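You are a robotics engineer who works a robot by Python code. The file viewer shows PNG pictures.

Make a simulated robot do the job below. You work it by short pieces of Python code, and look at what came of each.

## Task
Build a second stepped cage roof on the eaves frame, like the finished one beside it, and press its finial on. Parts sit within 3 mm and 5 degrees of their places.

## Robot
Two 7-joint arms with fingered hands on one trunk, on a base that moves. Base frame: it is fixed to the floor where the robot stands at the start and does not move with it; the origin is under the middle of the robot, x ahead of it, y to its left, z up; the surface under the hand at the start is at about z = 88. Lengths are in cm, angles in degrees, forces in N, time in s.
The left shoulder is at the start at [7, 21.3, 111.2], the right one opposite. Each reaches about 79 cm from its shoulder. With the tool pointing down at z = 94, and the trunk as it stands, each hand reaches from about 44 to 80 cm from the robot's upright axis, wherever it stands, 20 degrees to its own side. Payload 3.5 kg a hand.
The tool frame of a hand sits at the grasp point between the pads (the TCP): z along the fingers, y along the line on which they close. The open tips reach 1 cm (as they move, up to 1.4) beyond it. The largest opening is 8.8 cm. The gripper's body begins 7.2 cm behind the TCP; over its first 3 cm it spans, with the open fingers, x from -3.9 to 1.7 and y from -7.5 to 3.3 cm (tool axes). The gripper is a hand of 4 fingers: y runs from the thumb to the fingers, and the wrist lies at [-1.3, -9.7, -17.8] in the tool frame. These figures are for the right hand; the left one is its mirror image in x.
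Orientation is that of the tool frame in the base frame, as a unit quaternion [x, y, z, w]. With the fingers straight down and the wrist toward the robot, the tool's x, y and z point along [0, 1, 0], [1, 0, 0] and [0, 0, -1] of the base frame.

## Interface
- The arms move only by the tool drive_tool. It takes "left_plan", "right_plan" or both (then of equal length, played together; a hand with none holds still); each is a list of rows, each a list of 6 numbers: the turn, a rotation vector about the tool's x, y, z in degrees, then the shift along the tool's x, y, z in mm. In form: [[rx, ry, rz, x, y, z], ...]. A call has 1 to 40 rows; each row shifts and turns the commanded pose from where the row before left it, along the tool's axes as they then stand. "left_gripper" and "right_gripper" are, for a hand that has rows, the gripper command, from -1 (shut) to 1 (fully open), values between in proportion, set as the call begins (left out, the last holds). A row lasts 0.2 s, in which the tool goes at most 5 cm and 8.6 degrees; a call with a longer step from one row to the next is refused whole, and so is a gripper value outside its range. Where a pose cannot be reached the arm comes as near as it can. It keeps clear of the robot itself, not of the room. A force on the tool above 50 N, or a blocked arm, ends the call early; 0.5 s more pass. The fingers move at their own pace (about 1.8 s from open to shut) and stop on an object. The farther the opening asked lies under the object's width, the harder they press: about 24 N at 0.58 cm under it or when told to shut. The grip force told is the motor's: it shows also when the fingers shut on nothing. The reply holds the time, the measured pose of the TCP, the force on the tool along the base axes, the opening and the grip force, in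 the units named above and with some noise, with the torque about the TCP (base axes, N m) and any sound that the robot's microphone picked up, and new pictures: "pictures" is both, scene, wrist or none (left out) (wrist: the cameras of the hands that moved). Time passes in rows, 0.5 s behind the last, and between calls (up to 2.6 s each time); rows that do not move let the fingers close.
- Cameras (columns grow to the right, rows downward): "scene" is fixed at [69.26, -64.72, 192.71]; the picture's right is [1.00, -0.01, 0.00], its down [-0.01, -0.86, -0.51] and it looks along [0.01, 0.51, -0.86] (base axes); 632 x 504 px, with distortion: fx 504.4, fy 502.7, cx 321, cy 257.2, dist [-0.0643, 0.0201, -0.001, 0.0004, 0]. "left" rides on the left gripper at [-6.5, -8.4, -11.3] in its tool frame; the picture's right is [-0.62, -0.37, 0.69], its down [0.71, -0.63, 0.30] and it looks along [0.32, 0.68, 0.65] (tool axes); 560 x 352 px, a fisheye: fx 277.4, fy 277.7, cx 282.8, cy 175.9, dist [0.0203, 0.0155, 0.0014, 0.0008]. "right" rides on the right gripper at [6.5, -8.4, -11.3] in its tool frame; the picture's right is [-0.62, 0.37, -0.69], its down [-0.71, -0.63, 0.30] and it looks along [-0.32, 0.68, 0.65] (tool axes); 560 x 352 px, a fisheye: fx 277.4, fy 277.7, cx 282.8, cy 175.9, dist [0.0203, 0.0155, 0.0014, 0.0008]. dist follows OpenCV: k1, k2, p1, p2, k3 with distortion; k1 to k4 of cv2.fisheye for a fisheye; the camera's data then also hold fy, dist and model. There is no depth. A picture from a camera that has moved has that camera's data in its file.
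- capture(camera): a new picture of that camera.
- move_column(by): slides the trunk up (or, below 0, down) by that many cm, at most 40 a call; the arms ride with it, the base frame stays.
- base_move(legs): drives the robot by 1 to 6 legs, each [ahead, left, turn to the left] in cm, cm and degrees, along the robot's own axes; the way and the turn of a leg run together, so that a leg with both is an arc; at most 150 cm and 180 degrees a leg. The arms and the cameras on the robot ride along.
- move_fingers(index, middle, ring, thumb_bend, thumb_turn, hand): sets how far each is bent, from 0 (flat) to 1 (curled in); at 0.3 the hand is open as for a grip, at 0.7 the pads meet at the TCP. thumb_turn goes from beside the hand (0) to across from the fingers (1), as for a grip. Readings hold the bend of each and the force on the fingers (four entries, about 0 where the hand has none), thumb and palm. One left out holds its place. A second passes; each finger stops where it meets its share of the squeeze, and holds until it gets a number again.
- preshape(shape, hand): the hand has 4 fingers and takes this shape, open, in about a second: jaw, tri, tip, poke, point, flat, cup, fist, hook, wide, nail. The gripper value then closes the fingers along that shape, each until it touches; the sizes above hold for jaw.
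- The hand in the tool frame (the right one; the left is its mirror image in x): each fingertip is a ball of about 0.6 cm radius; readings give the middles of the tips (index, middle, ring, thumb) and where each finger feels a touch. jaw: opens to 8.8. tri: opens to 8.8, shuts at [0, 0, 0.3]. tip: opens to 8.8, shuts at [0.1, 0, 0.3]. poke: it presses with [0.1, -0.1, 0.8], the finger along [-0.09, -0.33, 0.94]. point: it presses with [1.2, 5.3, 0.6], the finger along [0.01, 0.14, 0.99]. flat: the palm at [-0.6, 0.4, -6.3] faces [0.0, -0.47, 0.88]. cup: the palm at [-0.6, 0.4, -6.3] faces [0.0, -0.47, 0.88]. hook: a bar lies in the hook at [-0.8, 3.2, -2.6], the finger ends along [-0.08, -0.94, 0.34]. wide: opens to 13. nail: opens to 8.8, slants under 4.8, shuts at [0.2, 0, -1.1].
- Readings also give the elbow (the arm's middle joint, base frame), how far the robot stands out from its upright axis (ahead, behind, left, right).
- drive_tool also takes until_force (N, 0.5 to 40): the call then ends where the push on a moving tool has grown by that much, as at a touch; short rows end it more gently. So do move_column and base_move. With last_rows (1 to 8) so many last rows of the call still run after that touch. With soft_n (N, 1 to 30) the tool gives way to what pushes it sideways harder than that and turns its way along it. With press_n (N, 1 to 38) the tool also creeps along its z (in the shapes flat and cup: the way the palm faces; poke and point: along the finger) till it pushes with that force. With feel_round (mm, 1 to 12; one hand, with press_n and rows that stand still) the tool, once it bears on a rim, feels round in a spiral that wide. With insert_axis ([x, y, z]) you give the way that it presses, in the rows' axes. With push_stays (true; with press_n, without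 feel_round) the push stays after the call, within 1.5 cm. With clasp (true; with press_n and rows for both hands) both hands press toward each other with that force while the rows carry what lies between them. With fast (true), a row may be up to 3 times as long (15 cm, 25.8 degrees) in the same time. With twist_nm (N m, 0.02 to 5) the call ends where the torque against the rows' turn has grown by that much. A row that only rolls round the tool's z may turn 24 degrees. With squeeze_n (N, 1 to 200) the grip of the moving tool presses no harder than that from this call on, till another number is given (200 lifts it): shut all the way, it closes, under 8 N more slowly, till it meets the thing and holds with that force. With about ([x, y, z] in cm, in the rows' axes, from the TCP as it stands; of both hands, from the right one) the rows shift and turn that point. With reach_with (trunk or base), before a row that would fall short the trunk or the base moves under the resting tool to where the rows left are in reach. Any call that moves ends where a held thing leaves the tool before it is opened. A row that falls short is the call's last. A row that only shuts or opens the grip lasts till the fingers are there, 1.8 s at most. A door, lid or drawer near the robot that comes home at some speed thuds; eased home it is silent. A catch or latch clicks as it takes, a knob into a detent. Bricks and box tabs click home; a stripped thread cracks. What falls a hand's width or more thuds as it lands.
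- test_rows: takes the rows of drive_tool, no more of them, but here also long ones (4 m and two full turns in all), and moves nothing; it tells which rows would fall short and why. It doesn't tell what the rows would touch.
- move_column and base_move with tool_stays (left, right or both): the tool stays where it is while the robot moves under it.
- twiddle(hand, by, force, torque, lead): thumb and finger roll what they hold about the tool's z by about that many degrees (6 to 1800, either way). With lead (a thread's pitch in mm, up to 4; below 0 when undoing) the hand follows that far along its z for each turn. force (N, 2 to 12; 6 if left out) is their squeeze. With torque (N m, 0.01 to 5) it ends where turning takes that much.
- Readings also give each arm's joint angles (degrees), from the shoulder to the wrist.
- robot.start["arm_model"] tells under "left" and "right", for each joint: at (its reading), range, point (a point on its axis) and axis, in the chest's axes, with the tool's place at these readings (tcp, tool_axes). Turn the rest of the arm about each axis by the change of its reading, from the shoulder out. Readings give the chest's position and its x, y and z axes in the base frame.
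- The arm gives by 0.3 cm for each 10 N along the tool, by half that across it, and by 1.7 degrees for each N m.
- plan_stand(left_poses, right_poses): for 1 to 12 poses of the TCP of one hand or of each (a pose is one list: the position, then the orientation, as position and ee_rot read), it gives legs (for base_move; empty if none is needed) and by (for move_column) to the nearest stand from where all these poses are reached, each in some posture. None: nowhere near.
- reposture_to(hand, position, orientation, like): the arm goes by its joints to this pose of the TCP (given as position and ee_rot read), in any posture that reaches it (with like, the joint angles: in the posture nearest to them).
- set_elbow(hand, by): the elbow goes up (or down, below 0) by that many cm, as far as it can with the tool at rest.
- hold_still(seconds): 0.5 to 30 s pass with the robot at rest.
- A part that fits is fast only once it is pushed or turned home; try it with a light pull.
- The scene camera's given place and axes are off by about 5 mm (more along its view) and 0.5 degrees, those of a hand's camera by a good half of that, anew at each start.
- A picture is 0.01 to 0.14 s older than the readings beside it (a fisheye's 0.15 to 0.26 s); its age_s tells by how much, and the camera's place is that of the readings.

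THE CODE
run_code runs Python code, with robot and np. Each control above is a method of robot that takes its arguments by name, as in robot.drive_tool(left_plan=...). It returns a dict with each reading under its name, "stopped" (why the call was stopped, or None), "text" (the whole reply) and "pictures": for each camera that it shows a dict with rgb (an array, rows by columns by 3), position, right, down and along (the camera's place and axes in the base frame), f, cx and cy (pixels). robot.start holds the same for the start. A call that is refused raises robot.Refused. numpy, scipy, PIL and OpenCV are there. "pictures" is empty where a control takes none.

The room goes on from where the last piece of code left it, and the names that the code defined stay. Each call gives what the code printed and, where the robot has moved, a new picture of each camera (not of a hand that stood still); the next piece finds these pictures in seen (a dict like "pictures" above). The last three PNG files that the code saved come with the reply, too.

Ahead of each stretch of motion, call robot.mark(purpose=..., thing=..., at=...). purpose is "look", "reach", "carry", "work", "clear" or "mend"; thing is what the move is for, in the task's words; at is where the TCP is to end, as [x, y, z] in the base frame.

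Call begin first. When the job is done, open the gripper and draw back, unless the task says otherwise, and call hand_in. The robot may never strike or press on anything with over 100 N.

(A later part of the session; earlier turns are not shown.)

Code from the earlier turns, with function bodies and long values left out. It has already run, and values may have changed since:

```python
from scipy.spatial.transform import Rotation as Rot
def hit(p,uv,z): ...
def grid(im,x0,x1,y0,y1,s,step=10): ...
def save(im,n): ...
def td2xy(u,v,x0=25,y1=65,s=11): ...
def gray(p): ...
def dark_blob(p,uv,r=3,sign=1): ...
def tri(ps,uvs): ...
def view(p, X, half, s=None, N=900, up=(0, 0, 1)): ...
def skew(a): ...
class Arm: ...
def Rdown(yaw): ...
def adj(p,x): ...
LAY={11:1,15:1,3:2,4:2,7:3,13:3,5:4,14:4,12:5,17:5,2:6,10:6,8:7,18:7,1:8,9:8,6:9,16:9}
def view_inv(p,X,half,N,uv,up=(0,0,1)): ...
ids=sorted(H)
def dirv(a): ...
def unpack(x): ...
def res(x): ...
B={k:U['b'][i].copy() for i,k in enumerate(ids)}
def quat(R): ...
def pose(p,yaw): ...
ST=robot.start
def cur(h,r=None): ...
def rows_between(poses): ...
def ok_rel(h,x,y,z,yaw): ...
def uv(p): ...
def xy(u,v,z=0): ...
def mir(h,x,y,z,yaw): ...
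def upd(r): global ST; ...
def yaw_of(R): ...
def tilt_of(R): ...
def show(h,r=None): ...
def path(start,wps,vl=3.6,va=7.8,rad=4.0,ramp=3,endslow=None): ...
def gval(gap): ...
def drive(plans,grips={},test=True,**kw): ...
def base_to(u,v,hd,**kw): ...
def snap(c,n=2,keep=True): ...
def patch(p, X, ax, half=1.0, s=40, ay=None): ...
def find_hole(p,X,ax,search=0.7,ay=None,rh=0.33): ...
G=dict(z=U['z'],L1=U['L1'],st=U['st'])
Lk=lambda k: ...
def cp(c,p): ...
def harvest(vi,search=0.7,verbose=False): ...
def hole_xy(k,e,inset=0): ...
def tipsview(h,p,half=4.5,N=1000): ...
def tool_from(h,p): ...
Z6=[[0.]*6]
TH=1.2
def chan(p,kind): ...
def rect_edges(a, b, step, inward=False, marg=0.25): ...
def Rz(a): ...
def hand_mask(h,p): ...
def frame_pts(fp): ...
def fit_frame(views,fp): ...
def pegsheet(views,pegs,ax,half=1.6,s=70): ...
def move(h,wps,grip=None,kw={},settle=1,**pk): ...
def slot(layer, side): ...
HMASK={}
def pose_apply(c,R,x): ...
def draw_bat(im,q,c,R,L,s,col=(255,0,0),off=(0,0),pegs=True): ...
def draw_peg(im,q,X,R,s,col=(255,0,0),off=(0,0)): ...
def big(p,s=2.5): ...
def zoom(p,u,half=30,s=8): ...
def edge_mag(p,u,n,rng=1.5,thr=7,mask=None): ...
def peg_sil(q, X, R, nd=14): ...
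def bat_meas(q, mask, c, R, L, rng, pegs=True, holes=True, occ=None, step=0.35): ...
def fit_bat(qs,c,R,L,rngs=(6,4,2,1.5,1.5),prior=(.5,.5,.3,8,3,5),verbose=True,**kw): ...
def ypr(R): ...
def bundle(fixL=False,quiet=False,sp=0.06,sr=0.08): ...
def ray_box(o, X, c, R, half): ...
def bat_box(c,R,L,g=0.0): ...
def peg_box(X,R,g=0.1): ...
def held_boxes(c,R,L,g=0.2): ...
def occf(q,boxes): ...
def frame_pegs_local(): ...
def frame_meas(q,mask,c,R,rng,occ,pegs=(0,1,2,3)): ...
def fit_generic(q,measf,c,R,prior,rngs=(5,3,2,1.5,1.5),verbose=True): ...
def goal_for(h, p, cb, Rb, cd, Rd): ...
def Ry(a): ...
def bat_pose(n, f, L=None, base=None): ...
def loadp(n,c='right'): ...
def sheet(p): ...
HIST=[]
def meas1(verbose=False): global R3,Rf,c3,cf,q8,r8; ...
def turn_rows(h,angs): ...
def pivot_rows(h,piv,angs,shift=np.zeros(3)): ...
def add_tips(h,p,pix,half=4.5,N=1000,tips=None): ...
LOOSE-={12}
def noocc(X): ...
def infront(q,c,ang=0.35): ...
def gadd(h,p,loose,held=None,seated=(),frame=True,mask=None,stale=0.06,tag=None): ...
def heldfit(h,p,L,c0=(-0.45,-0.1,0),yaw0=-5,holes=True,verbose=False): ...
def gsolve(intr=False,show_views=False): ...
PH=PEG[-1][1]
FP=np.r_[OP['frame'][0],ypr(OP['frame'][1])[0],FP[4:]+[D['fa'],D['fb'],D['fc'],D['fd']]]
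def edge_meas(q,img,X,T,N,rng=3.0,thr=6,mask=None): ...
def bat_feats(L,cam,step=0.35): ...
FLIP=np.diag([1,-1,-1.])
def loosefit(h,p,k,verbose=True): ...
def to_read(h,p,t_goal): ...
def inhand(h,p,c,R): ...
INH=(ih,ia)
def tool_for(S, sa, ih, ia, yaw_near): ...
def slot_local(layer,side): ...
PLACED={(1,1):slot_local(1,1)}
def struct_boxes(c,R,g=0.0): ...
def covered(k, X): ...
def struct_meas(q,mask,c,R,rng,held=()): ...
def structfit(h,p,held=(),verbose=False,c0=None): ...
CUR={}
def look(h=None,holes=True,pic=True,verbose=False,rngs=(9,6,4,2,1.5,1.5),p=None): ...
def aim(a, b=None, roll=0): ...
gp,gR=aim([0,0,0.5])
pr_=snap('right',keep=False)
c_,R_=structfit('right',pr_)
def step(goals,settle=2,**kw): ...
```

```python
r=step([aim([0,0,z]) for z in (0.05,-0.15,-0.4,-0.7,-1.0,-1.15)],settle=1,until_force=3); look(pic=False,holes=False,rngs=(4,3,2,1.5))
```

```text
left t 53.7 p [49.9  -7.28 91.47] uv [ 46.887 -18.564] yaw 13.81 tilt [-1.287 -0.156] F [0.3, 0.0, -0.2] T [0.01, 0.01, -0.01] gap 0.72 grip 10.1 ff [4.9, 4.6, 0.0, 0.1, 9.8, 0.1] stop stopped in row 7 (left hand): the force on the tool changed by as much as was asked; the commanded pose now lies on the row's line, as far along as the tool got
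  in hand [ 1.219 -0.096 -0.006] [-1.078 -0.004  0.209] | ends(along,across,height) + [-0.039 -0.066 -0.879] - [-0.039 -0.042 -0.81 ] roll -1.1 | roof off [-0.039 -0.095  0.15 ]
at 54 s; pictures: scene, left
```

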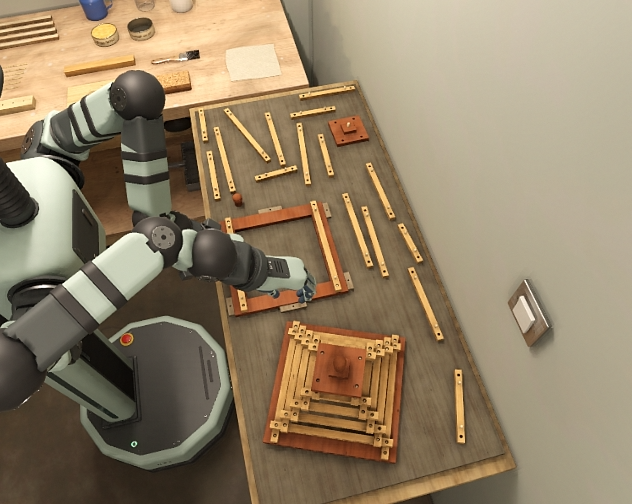

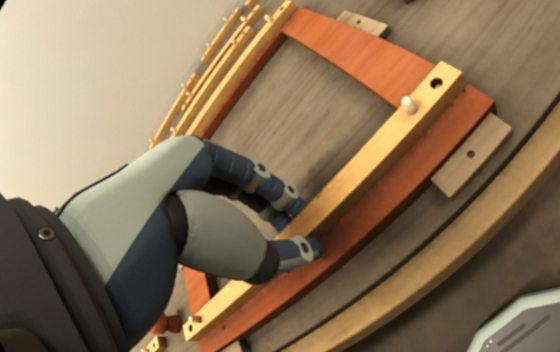

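```python
NAME={k:'layer-%d batten (holes %.1f cm apart)'%(LAY[k],Lk(LAY[k])) for k in ids}
def near_yaw(a,y): return min((a-90+180*i for i in range(-3,4)),key=lambda v:abs(v-y))
def fl(p): return [round(float(a),2) for a in p]
def set_placed():
    k,s=CUR['slot']; PLACED[(k,s)]=slot_local(k,s)
def go_pick(h,k,yaw,release=True,up=5.0,via=(),gap=2.3,hover=3.5,other=None,shift=0.0):
    yw=near_yaw(B[k][2],yaw); g=np.r_[B[k][:2],G['z']]+shift*dirv(yw+90); p0,R0=cur(h)
    wps=([(p0+[0,0,up],R0)] if release else [])+list(via)+[(g+[0,0,max(hover+3,min(p0[2]+up-g[2],9) if release else 9)],Rdown(yw)),(g+[0,0,hover],Rdown(yw))]
    if release:
        robot.mark(purpose='clear',thing=CUR['name'],at=fl(p0+[0,0,up])); drive({h:Z6},{h:gval(gap)},test=False)
    robot.mark(purpose='reach',thing=NAME[k],at=fl(g))
    plans={h:path(cur(h),wps,rad=3.5,endslow=0.8)+Z6}
    if other: plans.update(other)
    drive(plans,{h:None if release else gval(gap)})
    p=snap(h,keep=False); HIST.append(p); c,R=loosefit(h,p,k,False)
    CUR.update(h=h,k=k,name=NAME[k],lp=p,lc=c,lR=R,yw=near_yaw(ypr(R)[0],yaw))
    im=big(p); draw_bat(im,cp(h,p),c,R,Lk(LAY[k]),2.5); save(im,'a.png')
def grab(shift=0.0,side=0.0,depth=0.2,gap=None):
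    h=CUR['h']; yw=CUR['yw']; c=CUR['lc']; k=CUR['k']
    g=to_read(h,CUR['lp'],c-[0,0,depth]+shift*dirv(yw+90)+side*dirv(yw))
    r=move(h,[(g+[0,0,1.4],Rdown(yw)),(g,Rdown(yw))],grip=gap and gval(gap),vl=1.0,endslow=0.3,ramp=2,rad=0.5,settle=0,kw=dict(until_force=4))
    if r['stopped'] and cur(h)[0][2]>g[2]+0.3: print('STOPPED HIGH',g,ST.get(h+'_touch')); return False
    drive({h:Z6*2},{h:-1},squeeze_n=10,test=False)
    p=snap(h,keep=False); HIST.append(p)
    c,R=heldfit(h,p,Lk(LAY[k]),c0=(-shift,0,-depth+0.1),yaw0=0); CUR['in']=inhand(h,p,c,R); print('  in hand',*CUR['in'],ST[h+'_fingertips'])
    im=big(p); draw_bat(im,cp(h,p),c,R,Lk(LAY[k]),2.5); save(im,'a.png'); LOOSE.discard(k)
    return ST[h+'_grasp_force']>6 and 0.55<ST[h+'_finger_gap']<1.45
def slot_tool(side,yaw):
    k=LAY[CUR['k']]; S,sa=slot(k,side); ih,ia=CUR['in']; return tool_for(S,sa,ih,ia,yaw)
def carry(side,yaw,lift=None,via=(),hover=0.9,start_up=True):
    h=CUR['h']; k=LAY[CUR['k']]; CUR['slot']=(k,side); tp,tR=slot_tool(side,yaw); p0,R0=cur(h)
    robot.mark(purpose='carry',thing=CUR['name']+' onto its pegs',at=fl(tp))
    zt=tp[2]+PH+hover+2.8; zl=p0[2]+(lift or max(7,zt-p0[2]))
    wps=([(np.r_[p0[:2],zl],R0)] if start_up else [])+list(via)+[(np.r_[tp[:2],zt],tR),(tp+[0,0,PH+hover],tR)]
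    move(h,wps,rad=2.5,endslow=0.45,settle=1); look()
set_placed(); CUR['name']=NAME[11]
go_pick('left',3,16,up=8)
```

```text
left t 55.1 p [49.92 -7.26 91.49] uv [ 46.911 -18.549] yaw 13.81 tilt [-1.287 -0.156] F [-0.6, -0.3, 0.1] T [0.01, 0.0, 0.0] gap 2.33 grip 0.1 ff [0.0, 0.1, 0.0, 0.1, 0.1, 0.1] stop None
Traceback (most recent call last):
  File "code58", line 38, in <module>
    go_pick('left',3,16,up=8)
    ~~~~~~~^^^^^^^^^^^^^^^^^^
  File "code58", line 15, in go_pick
    drive(plans,{h:None if release else gval(gap)})
    ~~~~~^^^^^^^^^^^^^^^^^^^^^^^^^^^^^^^^^^^^^^^^^^
  File "code12", line 44, in drive
    if not t.startswith('every'): raise RuntimeError(t)
                                  ^^^^^^^^^^^^^^^^^^^^^
RuntimeError: left hand would fall short: row 8, 9 (row 8: joint 4 at its end (1 is at the shoulder); short by 2.4 cm and 0.0 degrees; another posture of the arm reaches the last pose; with reach_with the robot looks for a place from which the rows are in reach)
left fingertips at the last pose, as now bent (base frame): [[45.5, 26.9, 93.3], [45.2, 28.3, 93.3], [42.5, 29.0, 98.5], [41.8, 26.6, 93.5]]
at 55 s; pictures: scene, left
```

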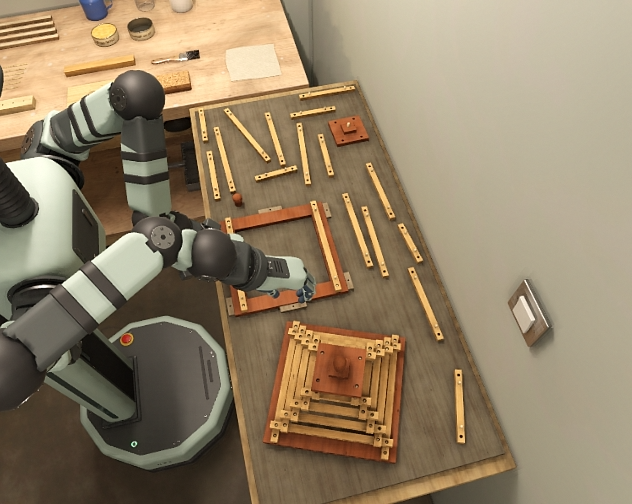

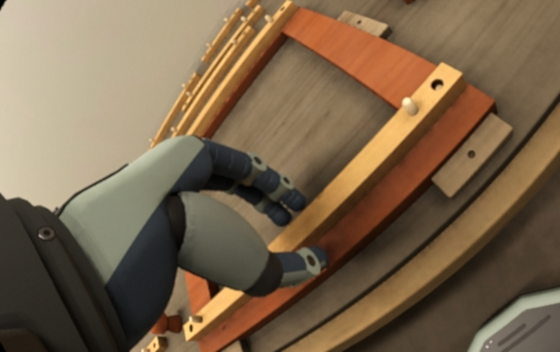

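```python
p0,R0=cur('left')
go_pick('left',4,34,release=False,via=[(p0+[0,0,6],R0),(xy(54,2,99.5),Rdown(24))])
```

```text
left t 59.8 p [49.1  36.1  93.64] uv [56.088 23.836] yaw 33.69 tilt [-0.007 -0.256] F [-0.2, 0.4, -0.2] T [-0.02, -0.01, 0.02] gap 2.23 grip 0.1 ff [0.1, 0.1, 0.0, 0.0, 0.0, 0.0] stop None
loose 4 [49.316 35.849 90.332] [-56.241  -0.167   0.13 ] was [ 49.144  36.055 -56.137]
at 60 s; pictures: scene, left, a.png
```

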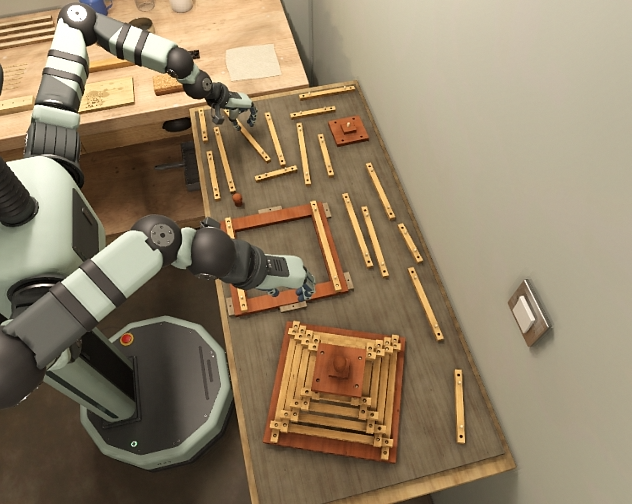

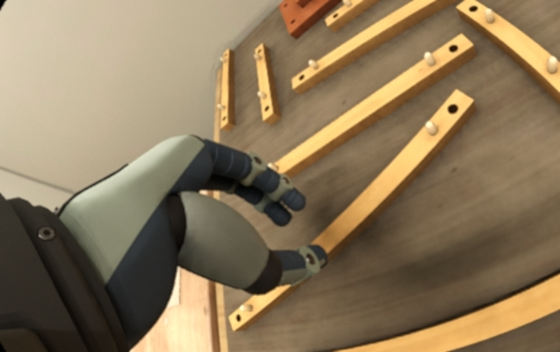

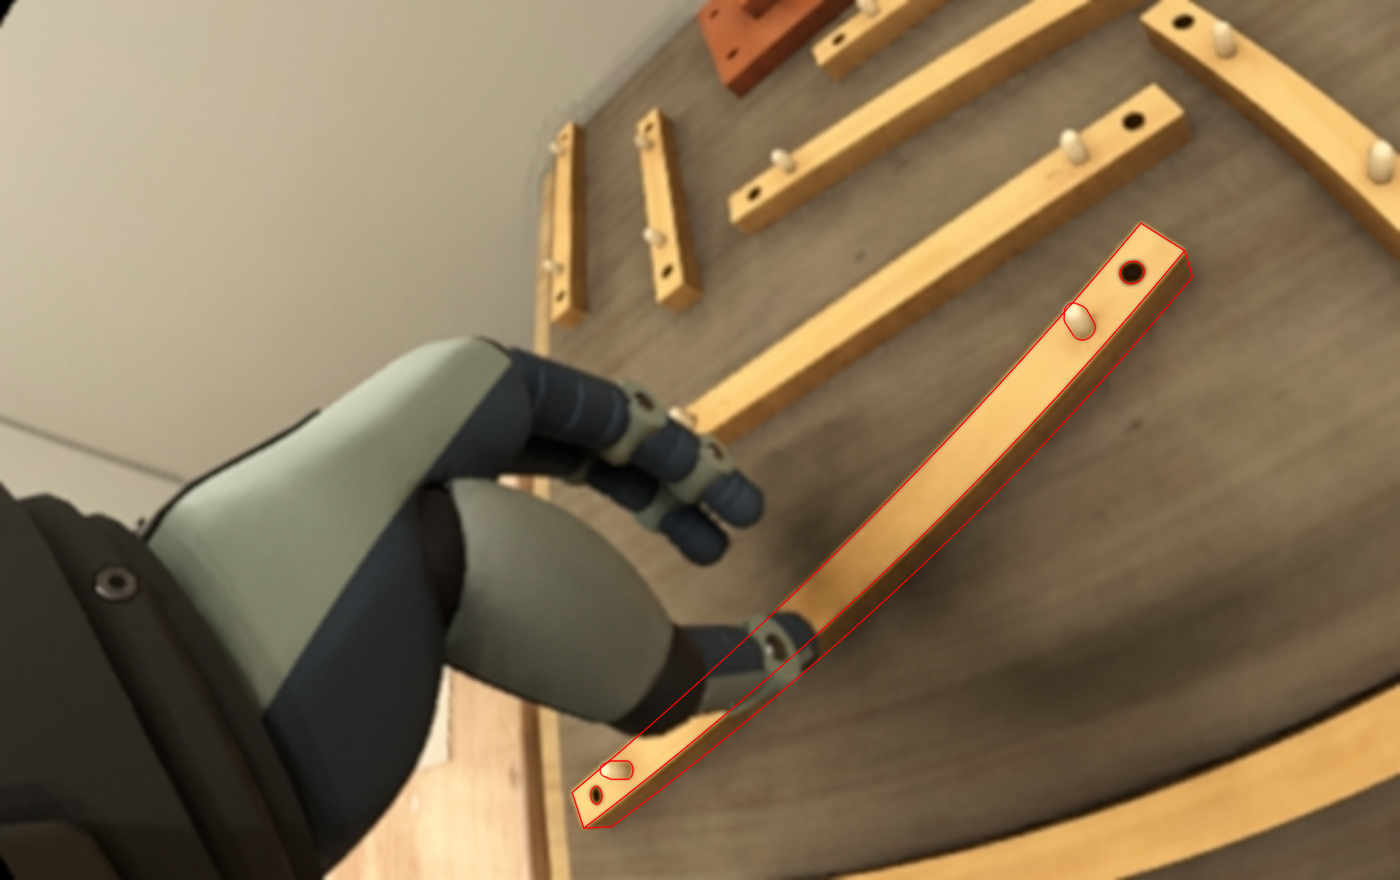

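```python
if grab(): carry(-1,-77)
```

```text
left t 61.9 p [49.31 35.83 90.17] uv [56.23  23.525] yaw 33.69 tilt [-0.061 -0.357] F [-0.2, 0.1, 3.2] T [0.01, -0.04, 0.02] gap 2.27 grip 0.0 ff [1.8, 0.9, 0.0, 0.0, 0.8, 0.1] stop None
left t 62.8 p [49.44 35.91 90.3 ] uv [56.375 23.573] yaw 33.79 tilt [-0.162 -0.303] F [1.4, 1.5, 2.8] T [-0.01, -0.04, 0.02] gap 0.78 grip 8.9 ff [3.6, 1.2, 0.0, 0.0, 3.5, 0.1] stop None
  in hand [ 0.265 -0.142  0.007] [-0.296 -0.185 -0.213] [[-0.75, 1.07, 0.4], [0.8, 0.97, 0.41], [2.12, -0.61, -4.67], [-0.01, -1.39, 0.27]]
left t 68.4 p [ 61.93 -13.61  94.18] uv [ 57.138 -27.492] yaw -76.45 tilt [ 0.395 -0.415] F [0.2, -0.1, 0.3] T [0.0, 0.02, 0.01] gap 1.02 grip 9.9 ff [4.9, 3.8, 0.1, 0.0, 8.5, 0.0] stop None
  in hand [ 0.307 -0.114 -0.099] [-0.824 -0.372  1.323] | ends(along,across,height) + [-0.093  0.072  0.692] - [-0.093  0.045  0.735] roll 1.7 | roof off [ 0.22   0.082 -0.012]
at 68 s; pictures: scene, left, a.png
```

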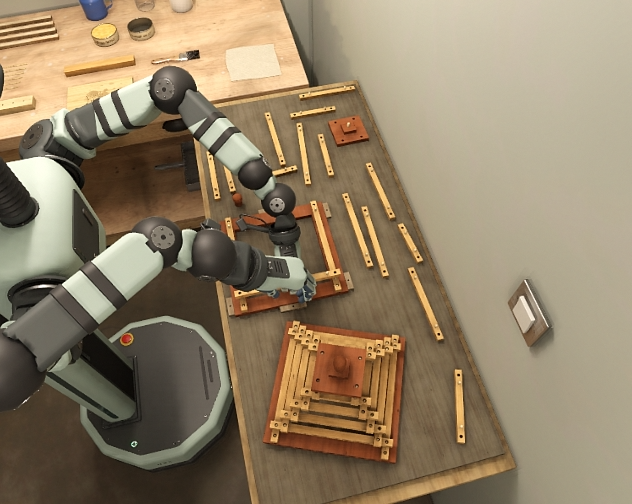

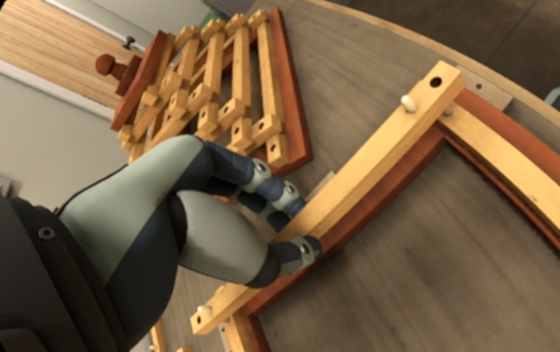

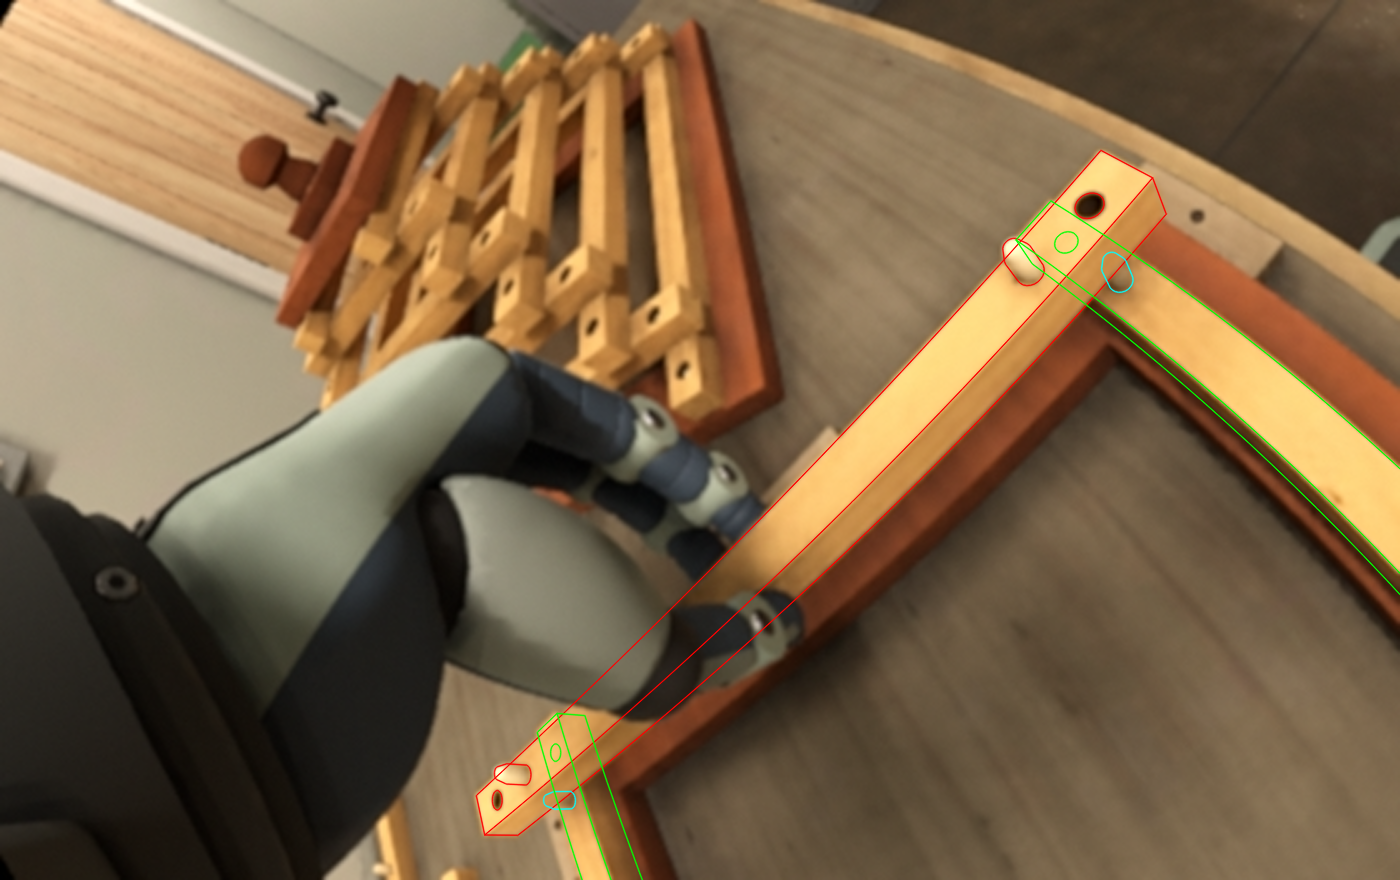

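```python
def err(): return max(np.hypot(*e[:2]) for e in CUR['ends'])
def hgt(): return np.mean([e[2] for e in CUR['ends']])
def seat(tries=3,tol=0.085):
    for i in range(tries):
        if err()<=tol and hgt()<0.5: break
        if i and err()<=0.13: break
        step([aim([0,0,0.22])],settle=1 if hgt()<0.6 else 2); look(pic=False,rngs=(5,3,2,1.5,1.5))
    h0=hgt(); zs=[z for z in (0.06,-0.15,-0.4,-0.7,-1.0,-1.1) if z<h0-0.04]
    step([aim([0,0,z]) for z in zs],settle=1,until_force=3); look(holes=False,rngs=(5,3,2,1.5,1.5))
    ok=max(e[2] for e in CUR['ends'])<-0.6
    print('SEATED' if ok else 'NOT SEATED'); return ok
seat()
```

```text
left t 69.1 p [ 62.03 -13.33  93.57] uv [ 57.3   -27.242] yaw -76.33 tilt [-1.097 -0.478] F [0.1, -0.3, -0.1] T [-0.01, 0.03, -0.02] gap 1.01 grip 9.6 ff [4.9, 4.4, 0.1, 0.1, 9.4, 0.0] stop None
  in hand [ 0.275 -0.074 -0.093] [-0.168 -1.3    2.328] | ends(along,across,height) + [-0.031  0.367  0.265] - [-0.027  0.112 -0.016] roll 1.1 | roof off [ 0.019 -0.137  0.079]
left t 69.8 p [ 62.21 -13.72  93.6 ] uv [ 57.385 -27.663] yaw -77.11 tilt [-2.328 -0.84 ] F [0.3, -0.7, -0.7] T [0.01, 0.0, 0.0] gap 1.02 grip 10.1 ff [5.0, 4.5, 0.0, 0.0, 9.4, 0.0] stop None
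  in hand [ 0.257 -0.05  -0.087] [ 0.112 -1.537  3.115] | ends(along,across,height) + [-0.007 -0.072  0.336] - [-0.005 -0.154  0.092] roll 0.6 | roof off [ 0.192 -0.087  0.051]
left t 70.4 p [ 62.21 -13.59  93.77] uv [ 57.415 -27.537] yaw -77.67 tilt [-2.802 -1.801] F [0.9, 0.5, 0.4] T [-0.02, 0.02, -0.01] gap 1.02 grip 10.1 ff [5.0, 4.4, 0.0, 0.1, 9.4, 0.0] stop None
  in hand [ 0.264 -0.056 -0.096] [ 0.054 -1.468  2.717] | ends(along,across,height) + [ 0.083 -0.039  0.23 ] - [ 0.084 -0.008  0.4  ] roll -0.1 | roof off [ 0.143 -0.072 -0.03 ]
left t 72.2 p [ 62.07 -13.45  92.67] uv [ 57.311 -27.368] yaw -77.34 tilt [-2.859 -1.239] F [-0.3, 0.4, 1.0] T [-0.02, 0.03, -0.01] gap 1.04 grip 10.1 ff [5.3, 4.4, 0.0, 0.0, 9.4, 0.0] stop stopped in row 7 (left hand): the force on the tool changed by as much as was asked; the commanded pose now lies on the row's line, as far along as the tool got
  in hand [ 0.252 -0.044 -0.096] [ 0.094 -1.152  3.112] | ends(along,across,height) + [-0.007  0.027 -0.917] - [-0.007  0.046 -0.897] roll 0.2 | roof off [ 0.145 -0.07   0.063]
SEATED
at 72 s; pictures: scene, left, a.png
```

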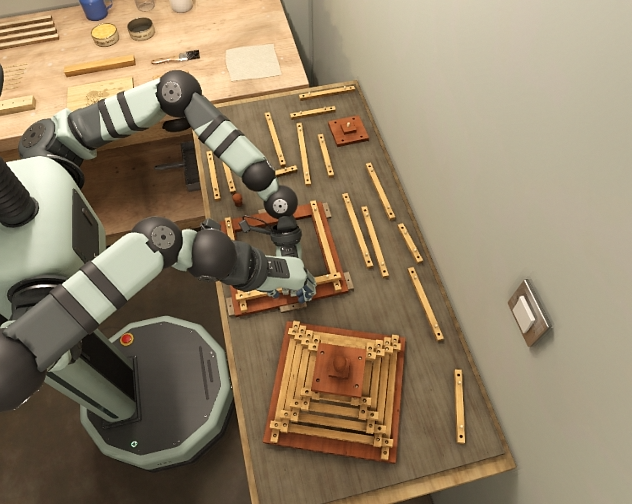

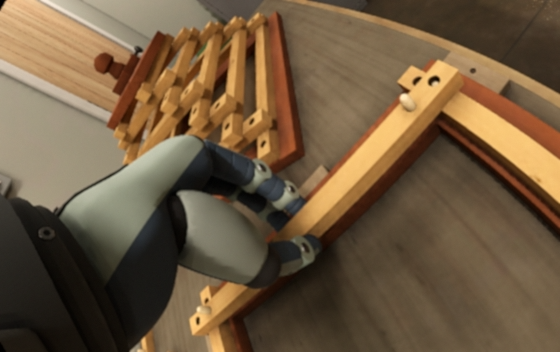

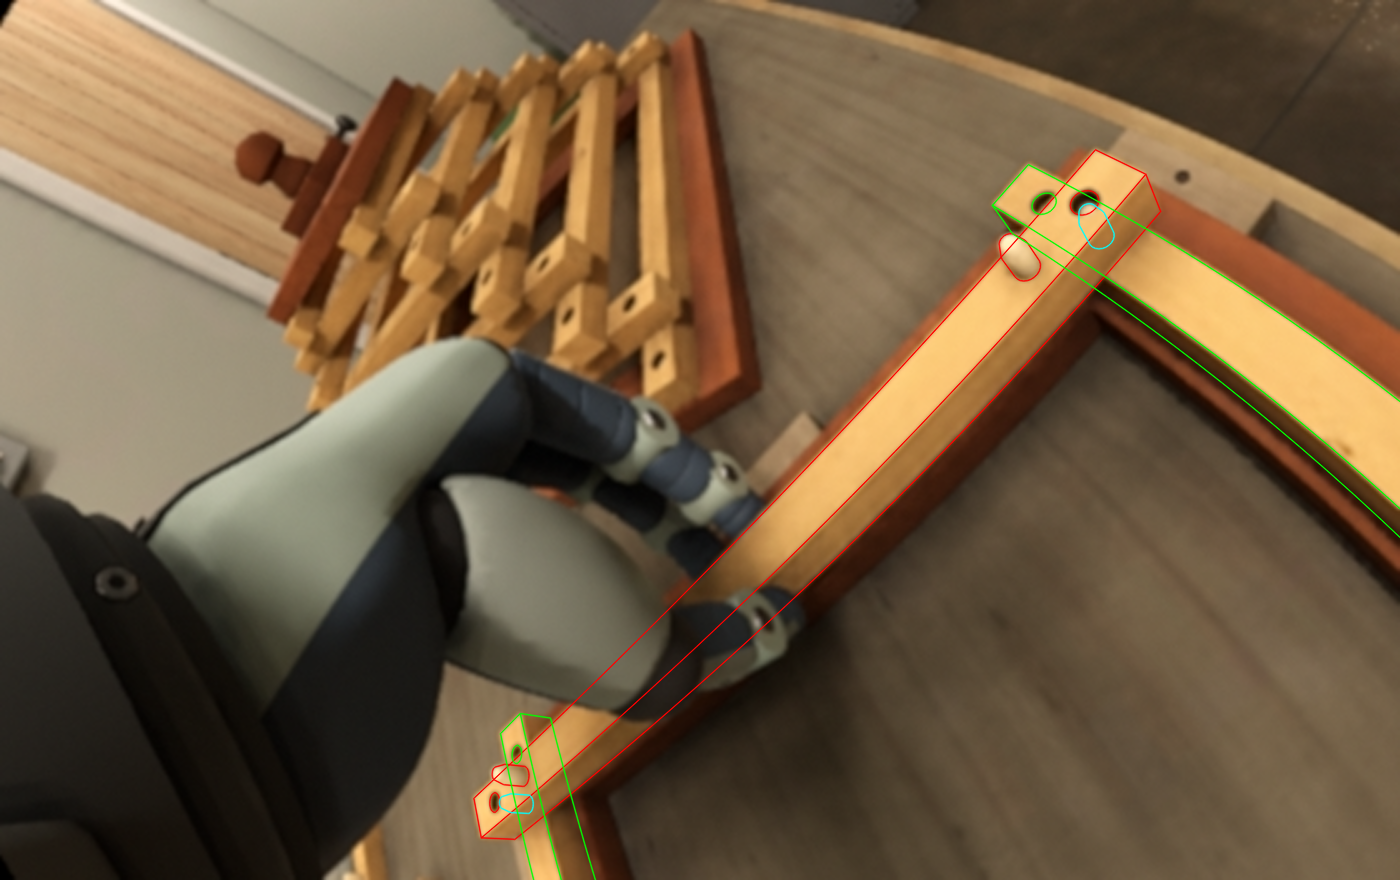

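```python
def aim_keep(z):
    # aim at the pegs, leaving small roll and pitch as they are
    roll=ypr(CUR['Rs'].T@CUR['R'])[2]; roll=float(np.clip(roll,-2,2))
    d=float(np.clip((CUR['ends'][0][2]-CUR['ends'][1][2])/2,-0.08,0.08))
    return aim([0,0,z+d],[0,0,z-d],roll)
def soft_rows(h,goal,n=2):
    p0,R0=cur(h); rv=Rot.from_matrix(R0.T@goal[1]).as_rotvec()
    fr={1:[1],2:[.55,1],3:[.3,.75,1]}[n]
    return [(p0+f*(goal[0]-p0),R0@Rot.from_rotvec(f*rv).as_matrix()) for f in fr]
def seat(tries=3,tol=0.085):
    for i in range(tries):
        if err()<=tol and hgt()<0.6: break
        if i and err()<=0.14: break
        step(soft_rows(CUR['h'],aim_keep(0.3 if i==0 else min(0.25,hgt()))),settle=1); look(pic=False,rngs=(5,3,2,1.5,1.5))
    h0=hgt(); zs=[z for z in (0.1,-0.12,-0.4,-0.7,-1.0,-1.1) if z<h0-0.04]
    step([aim_keep(z) for z in zs],settle=1,until_force=3); look(holes=False,rngs=(5,3,2,1.5,1.5))
    ok=max(e[2] for e in CUR['ends'])<-0.6
    print('SEATED' if ok else 'NOT SEATED'); return ok
def dry(h,wps): 
    t=robot.test_rows(**{h+'_plan':rows_between([cur(h)]+[(np.array(a,float),b) for a,b in wps])})['text']; return t.split('\n')[0]
set_placed()
p0,R0=cur('left'); g=np.r_[B[3][:2],G['z']]
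print(dry('left',[(p0+[0,0,6],R0),(xy(55,-2,100),Rdown(-30)),(g+[0,0,9],Rdown(16.5)),(g+[0,0,3],Rdown(16.5)),(g,Rdown(16.5))]))
print(uv(ST['robot x, y, heading']),uv(g))
```

```text
every row is in reach
[  7.526 -17.675] [48.78  16.379]
at 72 s; pictures: scene
```

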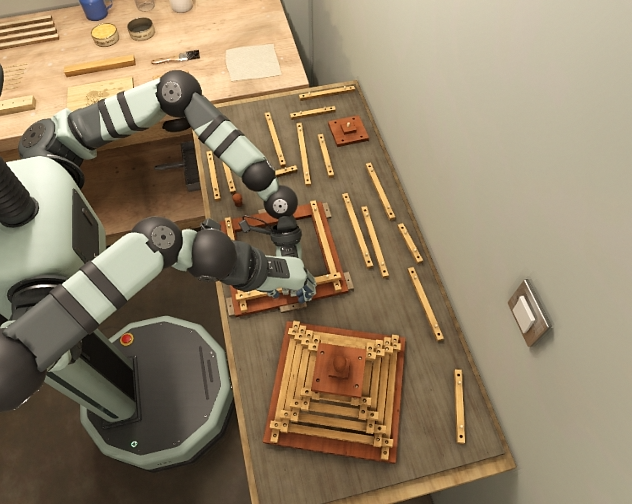

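```python
go_pick('left',3,16,up=6,via=[(xy(55,-2,100),Rdown(-25))])
```

```text
left t 73.6 p [ 62.08 -13.44  92.67] uv [ 57.323 -27.361] yaw -77.34 tilt [-2.859 -1.239] F [-0.7, -0.9, -0.1] T [0.01, 0.02, -0.01] gap 2.38 grip 0.1 ff [0.0, 0.0, 0.0, 0.0, 0.0, 0.0] stop None
left t 78.7 p [43.65 27.15 93.38] uv [48.725 16.38 ] yaw 16.26 tilt [-0.046 -0.252] F [0.6, 0.6, 1.4] T [0.0, 0.01, 0.01] gap 2.42 grip 0.0 ff [0.0, 0.1, 0.0, 0.0, 0.1, 0.1] stop None
loose 3 [43.831 27.201 90.321] [-73.846  -0.187   0.142] was [ 43.704  27.162 -73.814]
at 79 s; pictures: scene, left, a.png
```

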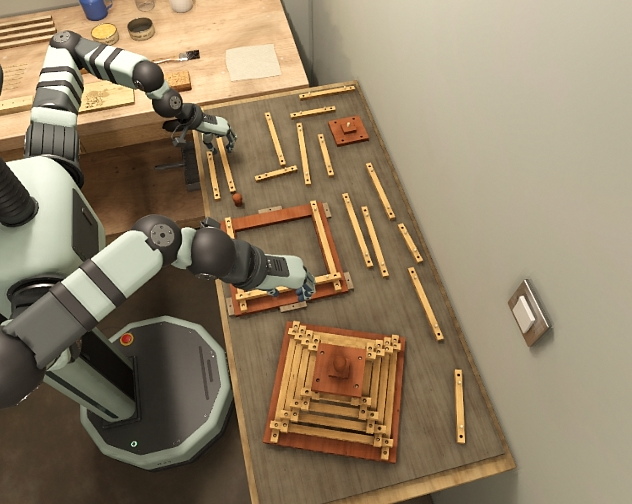

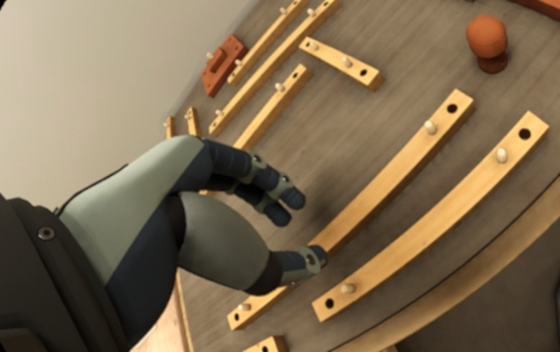

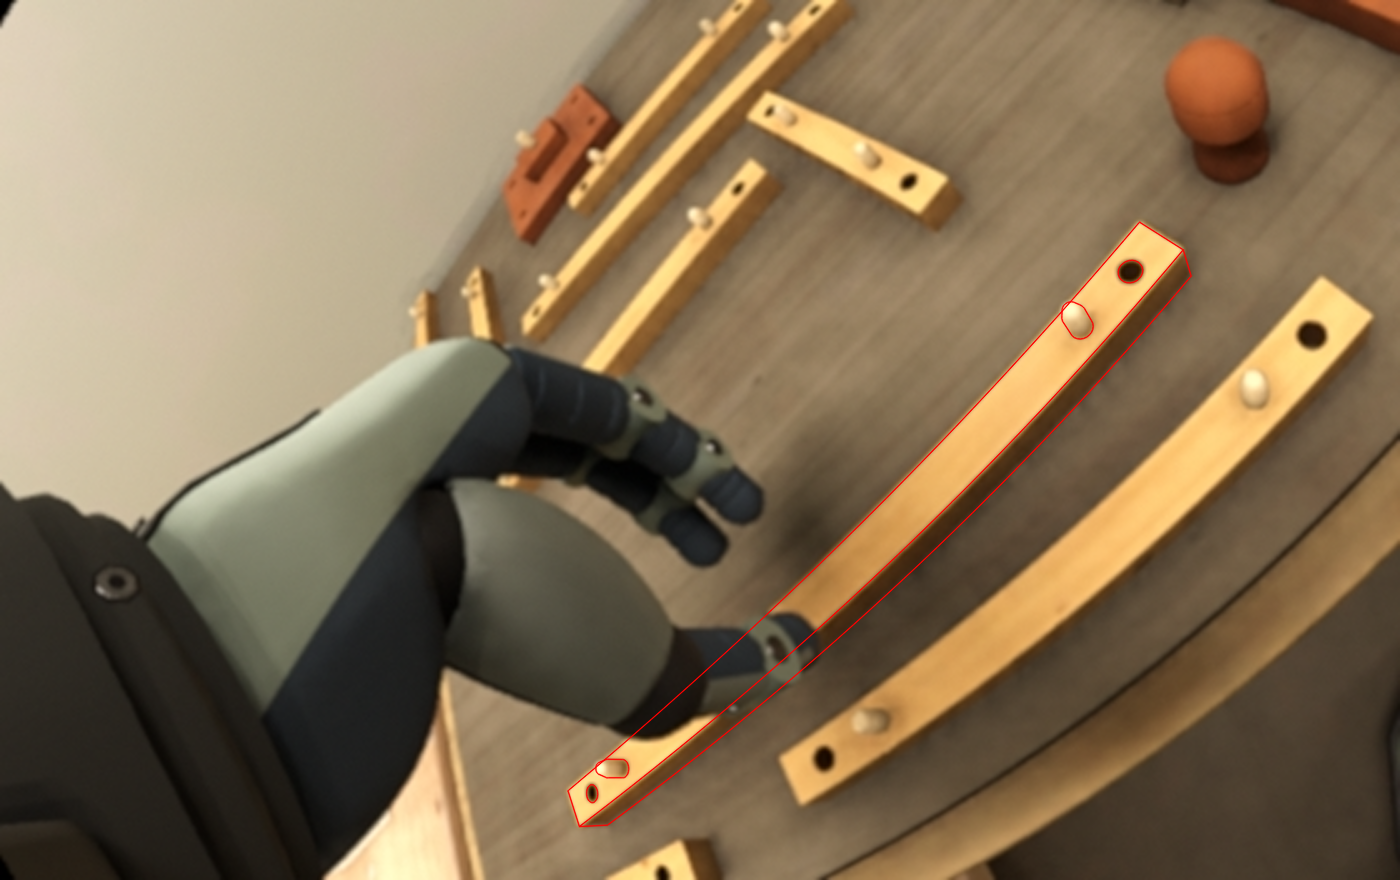

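```python
if grab(depth=0.08): carry(1,-77,lift=8.5)
```

```text
left t 80.6 p [43.91 26.95 90.31] uv [48.932 16.126] yaw 16.26 tilt [-0.092  0.069] F [0.6, 0.0, 0.2] T [-0.03, -0.03, 0.01] gap 2.42 grip 0.2 ff [0.1, 0.1, 0.0, 0.0, 0.0, 0.0] stop None
left t 82.5 p [43.91 26.92 90.3 ] uv [48.925 16.096] yaw 16.26 tilt [-0.183  0.138] F [0.3, 0.2, 1.2] T [0.02, 0.01, -0.01] gap 0.78 grip 10.0 ff [4.3, 5.9, 0.0, 0.0, 9.6, 0.0] stop None
  in hand [ 0.274 -0.246 -0.022] [-0.245  0.296  1.087] [[-0.65, 0.71, 0.34], [0.76, 0.74, 0.38], [2.14, -0.63, -5.19], [0.01, -1.39, 0.25]]
left t 87.0 p [57.42  5.55 94.46] uv [57.157 -7.808] yaw -76.79 tilt [-1.078  0.337] F [0.6, 0.9, -0.5] T [0.01, 0.04, 0.01] gap 0.79 grip 10.1 ff [4.1, 5.6, 0.0, 0.0, 9.7, 0.0] stop None
  in hand [ 0.327 -0.198 -0.017] [-2.087  1.492  4.087] | ends(along,across,height) + [-0.27  -0.263  0.655] - [-0.255  0.408  1.076] roll 2.8 | roof off [ 0.29  -0.063  0.112]
at 87 s; pictures: scene, left, a.png
```

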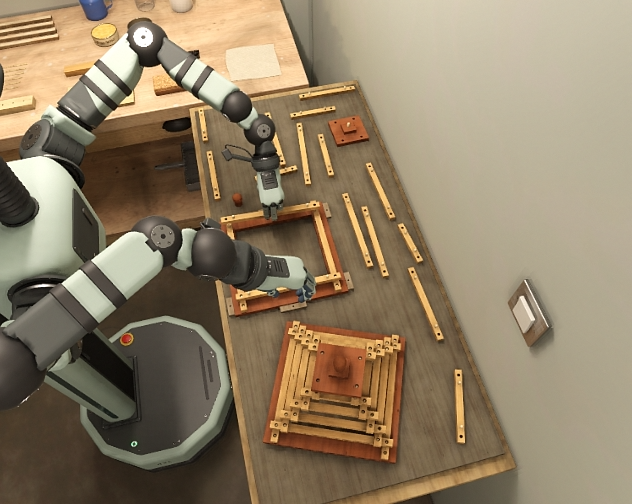

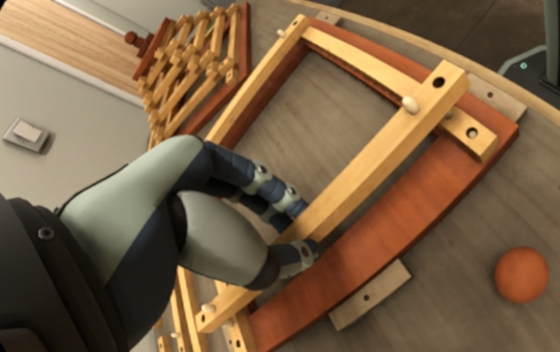

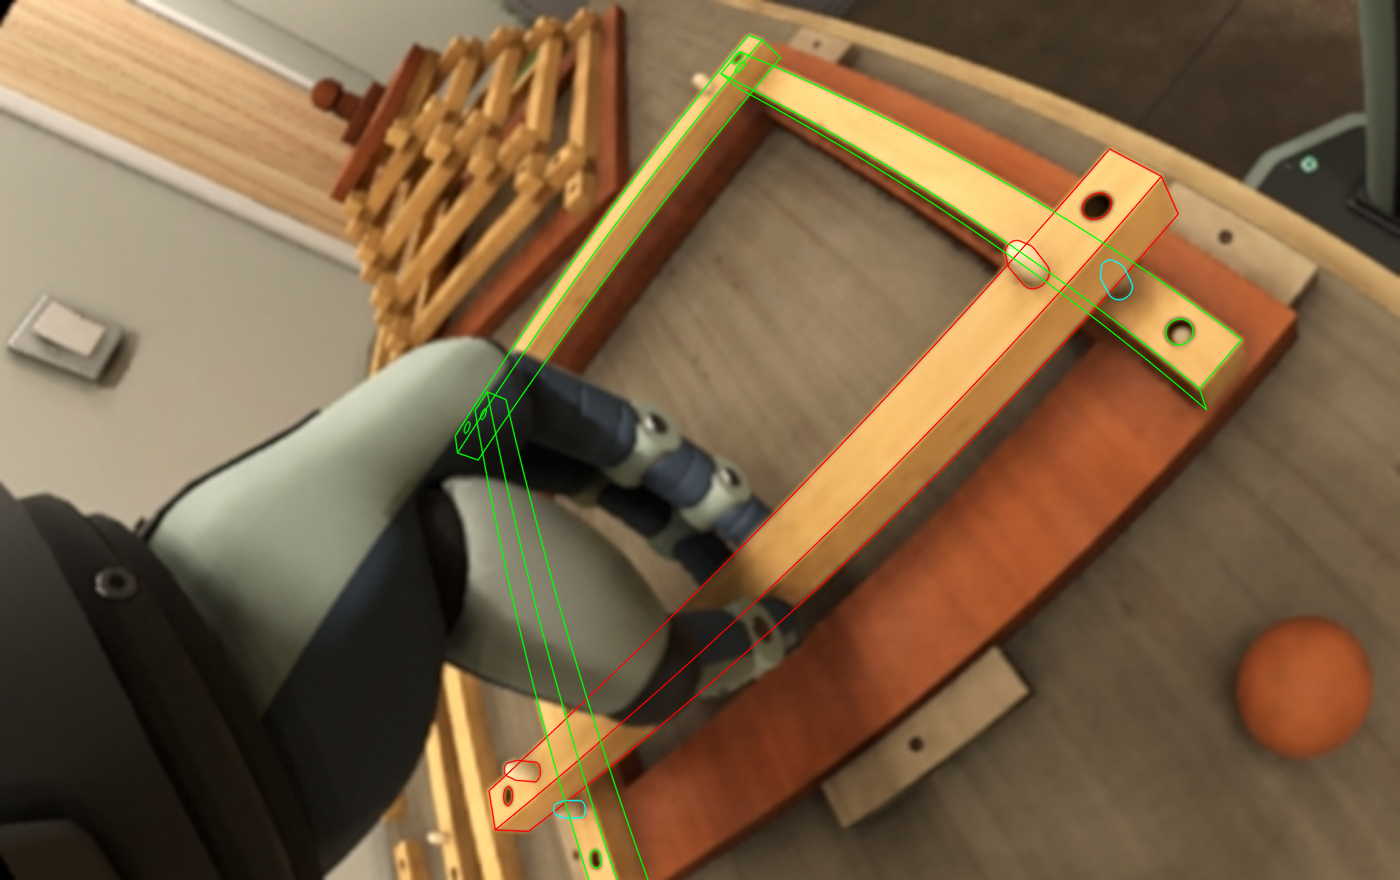

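```python
seat()
```

```text
left t 87.7 p [57.73  5.53 93.9 ] uv [57.454 -7.899] yaw -75.06 tilt [-2.051  0.656] F [-0.7, 0.7, -0.2] T [0.0, -0.01, -0.02] gap 0.86 grip 10.1 ff [4.2, 5.1, 0.0, 0.0, 9.3, 0.0] stop None
  in hand [ 0.334 -0.211 -0.035] [-2.141  1.626  4.099] | ends(along,across,height) + [ 0.032 -0.014  0.338] - [0.035 0.136 0.669] roll 2.2 | roof off [ 0.17  -0.04  -0.041]
left t 88.4 p [57.77  5.63 93.61] uv [57.516 -7.811] yaw -74.73 tilt [-2.129  1.218] F [0.4, 0.5, -0.1] T [0.03, -0.01, 0.01] gap 0.86 grip 10.4 ff [3.9, 5.4, 0.0, 0.0, 9.2, 0.1] stop None
  in hand [ 0.318 -0.23  -0.038] [-2.046  2.837  2.424] | ends(along,across,height) + [-0.004  0.081 -0.164] - [ 0.005 -0.083  0.439] roll 0.1 | roof off [ 0.198 -0.127 -0.078]
left t 90.2 p [57.71  5.58 92.64] uv [57.446 -7.846] yaw -75.21 tilt [-2.356  2.122] F [0.2, 1.4, 0.3] T [0.05, 0.0, 0.03] gap 0.87 grip 9.8 ff [4.0, 5.4, 0.0, 0.0, 9.7, 0.1] stop stopped in row 6 (left hand): the force on the tool changed by as much as was asked; the commanded pose now lies on the row's line, as far along as the tool got
  in hand [ 0.315 -0.254 -0.087] [-1.97   2.426  2.425] | ends(along,across,height) + [ 0.004  0.007 -0.921] - [ 0.004  0.028 -0.812] roll -0.1 | roof off [ 0.064 -0.019 -0.017]
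SEATED
at 90 s; pictures: scene, left, a.png
```

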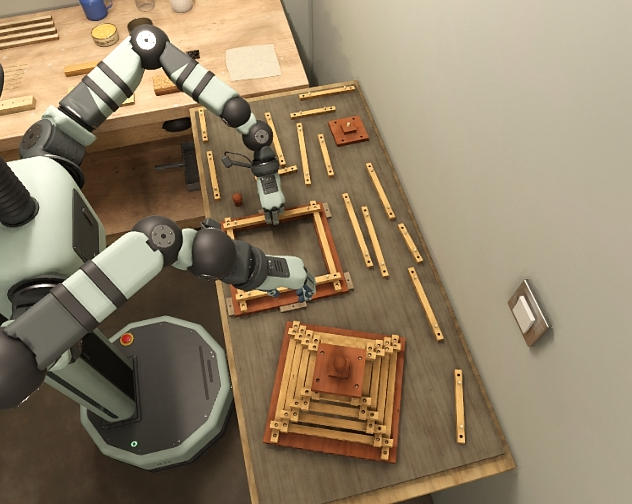

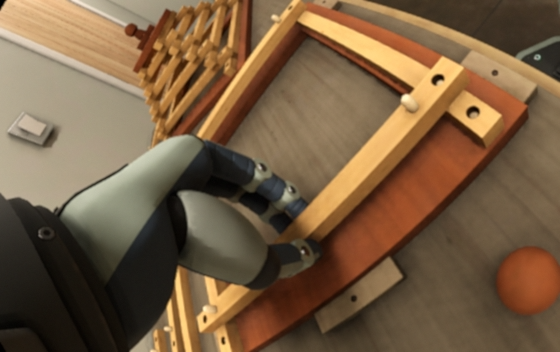

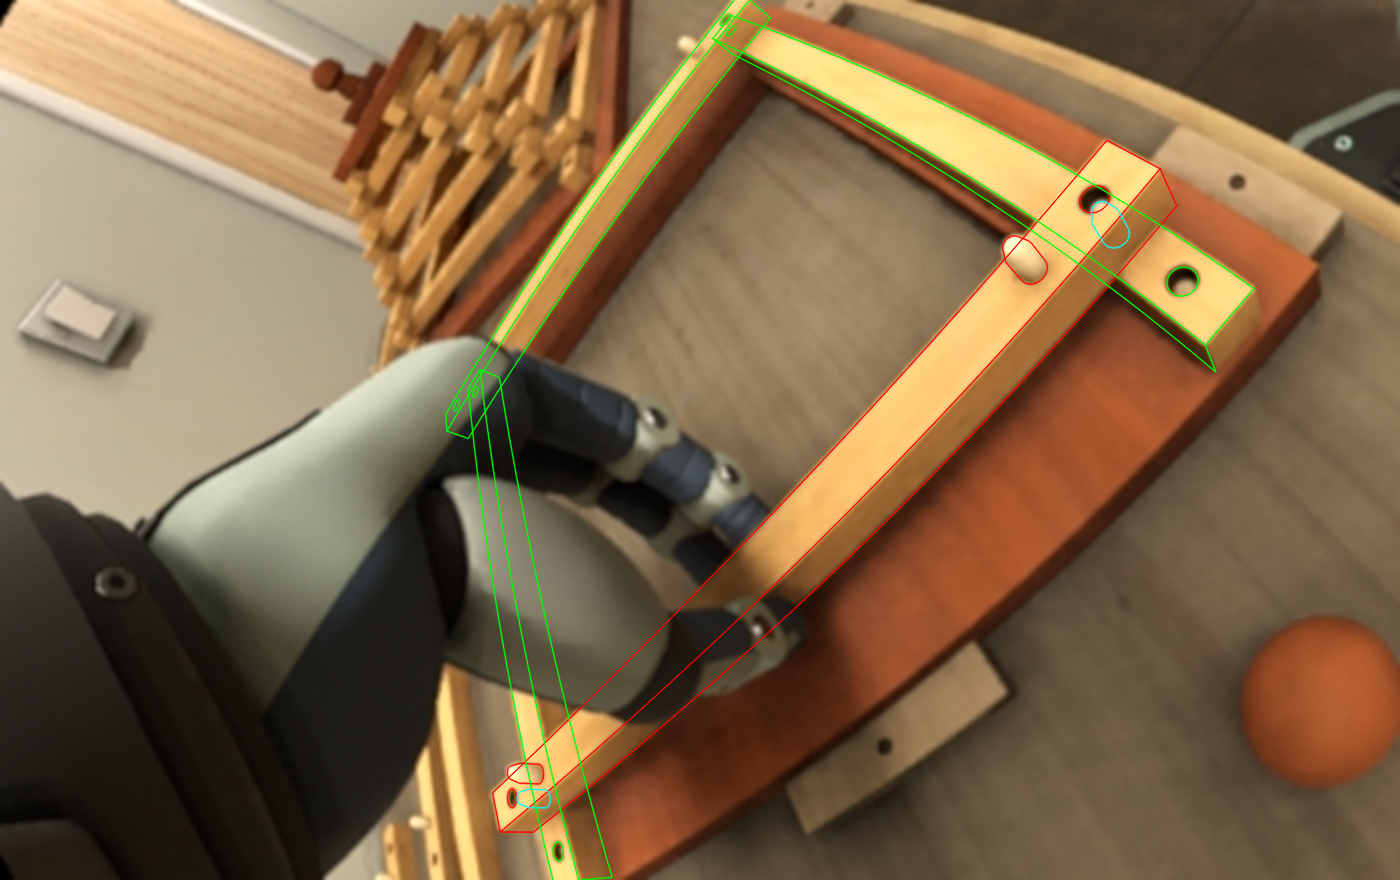

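```python
set_placed()
go_pick('left',7,7,up=5)
```

```text
left t 91.7 p [57.71  5.58 92.62] uv [57.446 -7.846] yaw -75.21 tilt [-2.583  2.092] F [-0.6, 0.4, -0.4] T [0.02, 0.03, 0.0] gap 2.31 grip 0.1 ff [0.0, 0.0, 0.0, 0.0, 0.1, 0.0] stop None
left t 95.7 p [65.1  28.78 93.63] uv [69.975 13.032] yaw 6.65 tilt [ 0.171 -0.152] F [-0.1, 0.3, 0.5] T [-0.02, 0.01, -0.02] gap 2.3 grip 0.1 ff [0.0, 0.1, 0.0, 0.0, 0.0, 0.0] stop None
loose 7 [65.282 28.638 90.297] [-83.348  -0.13    0.134] was [ 65.201  28.776 -83.172]
at 96 s; pictures: scene, left, a.png
```

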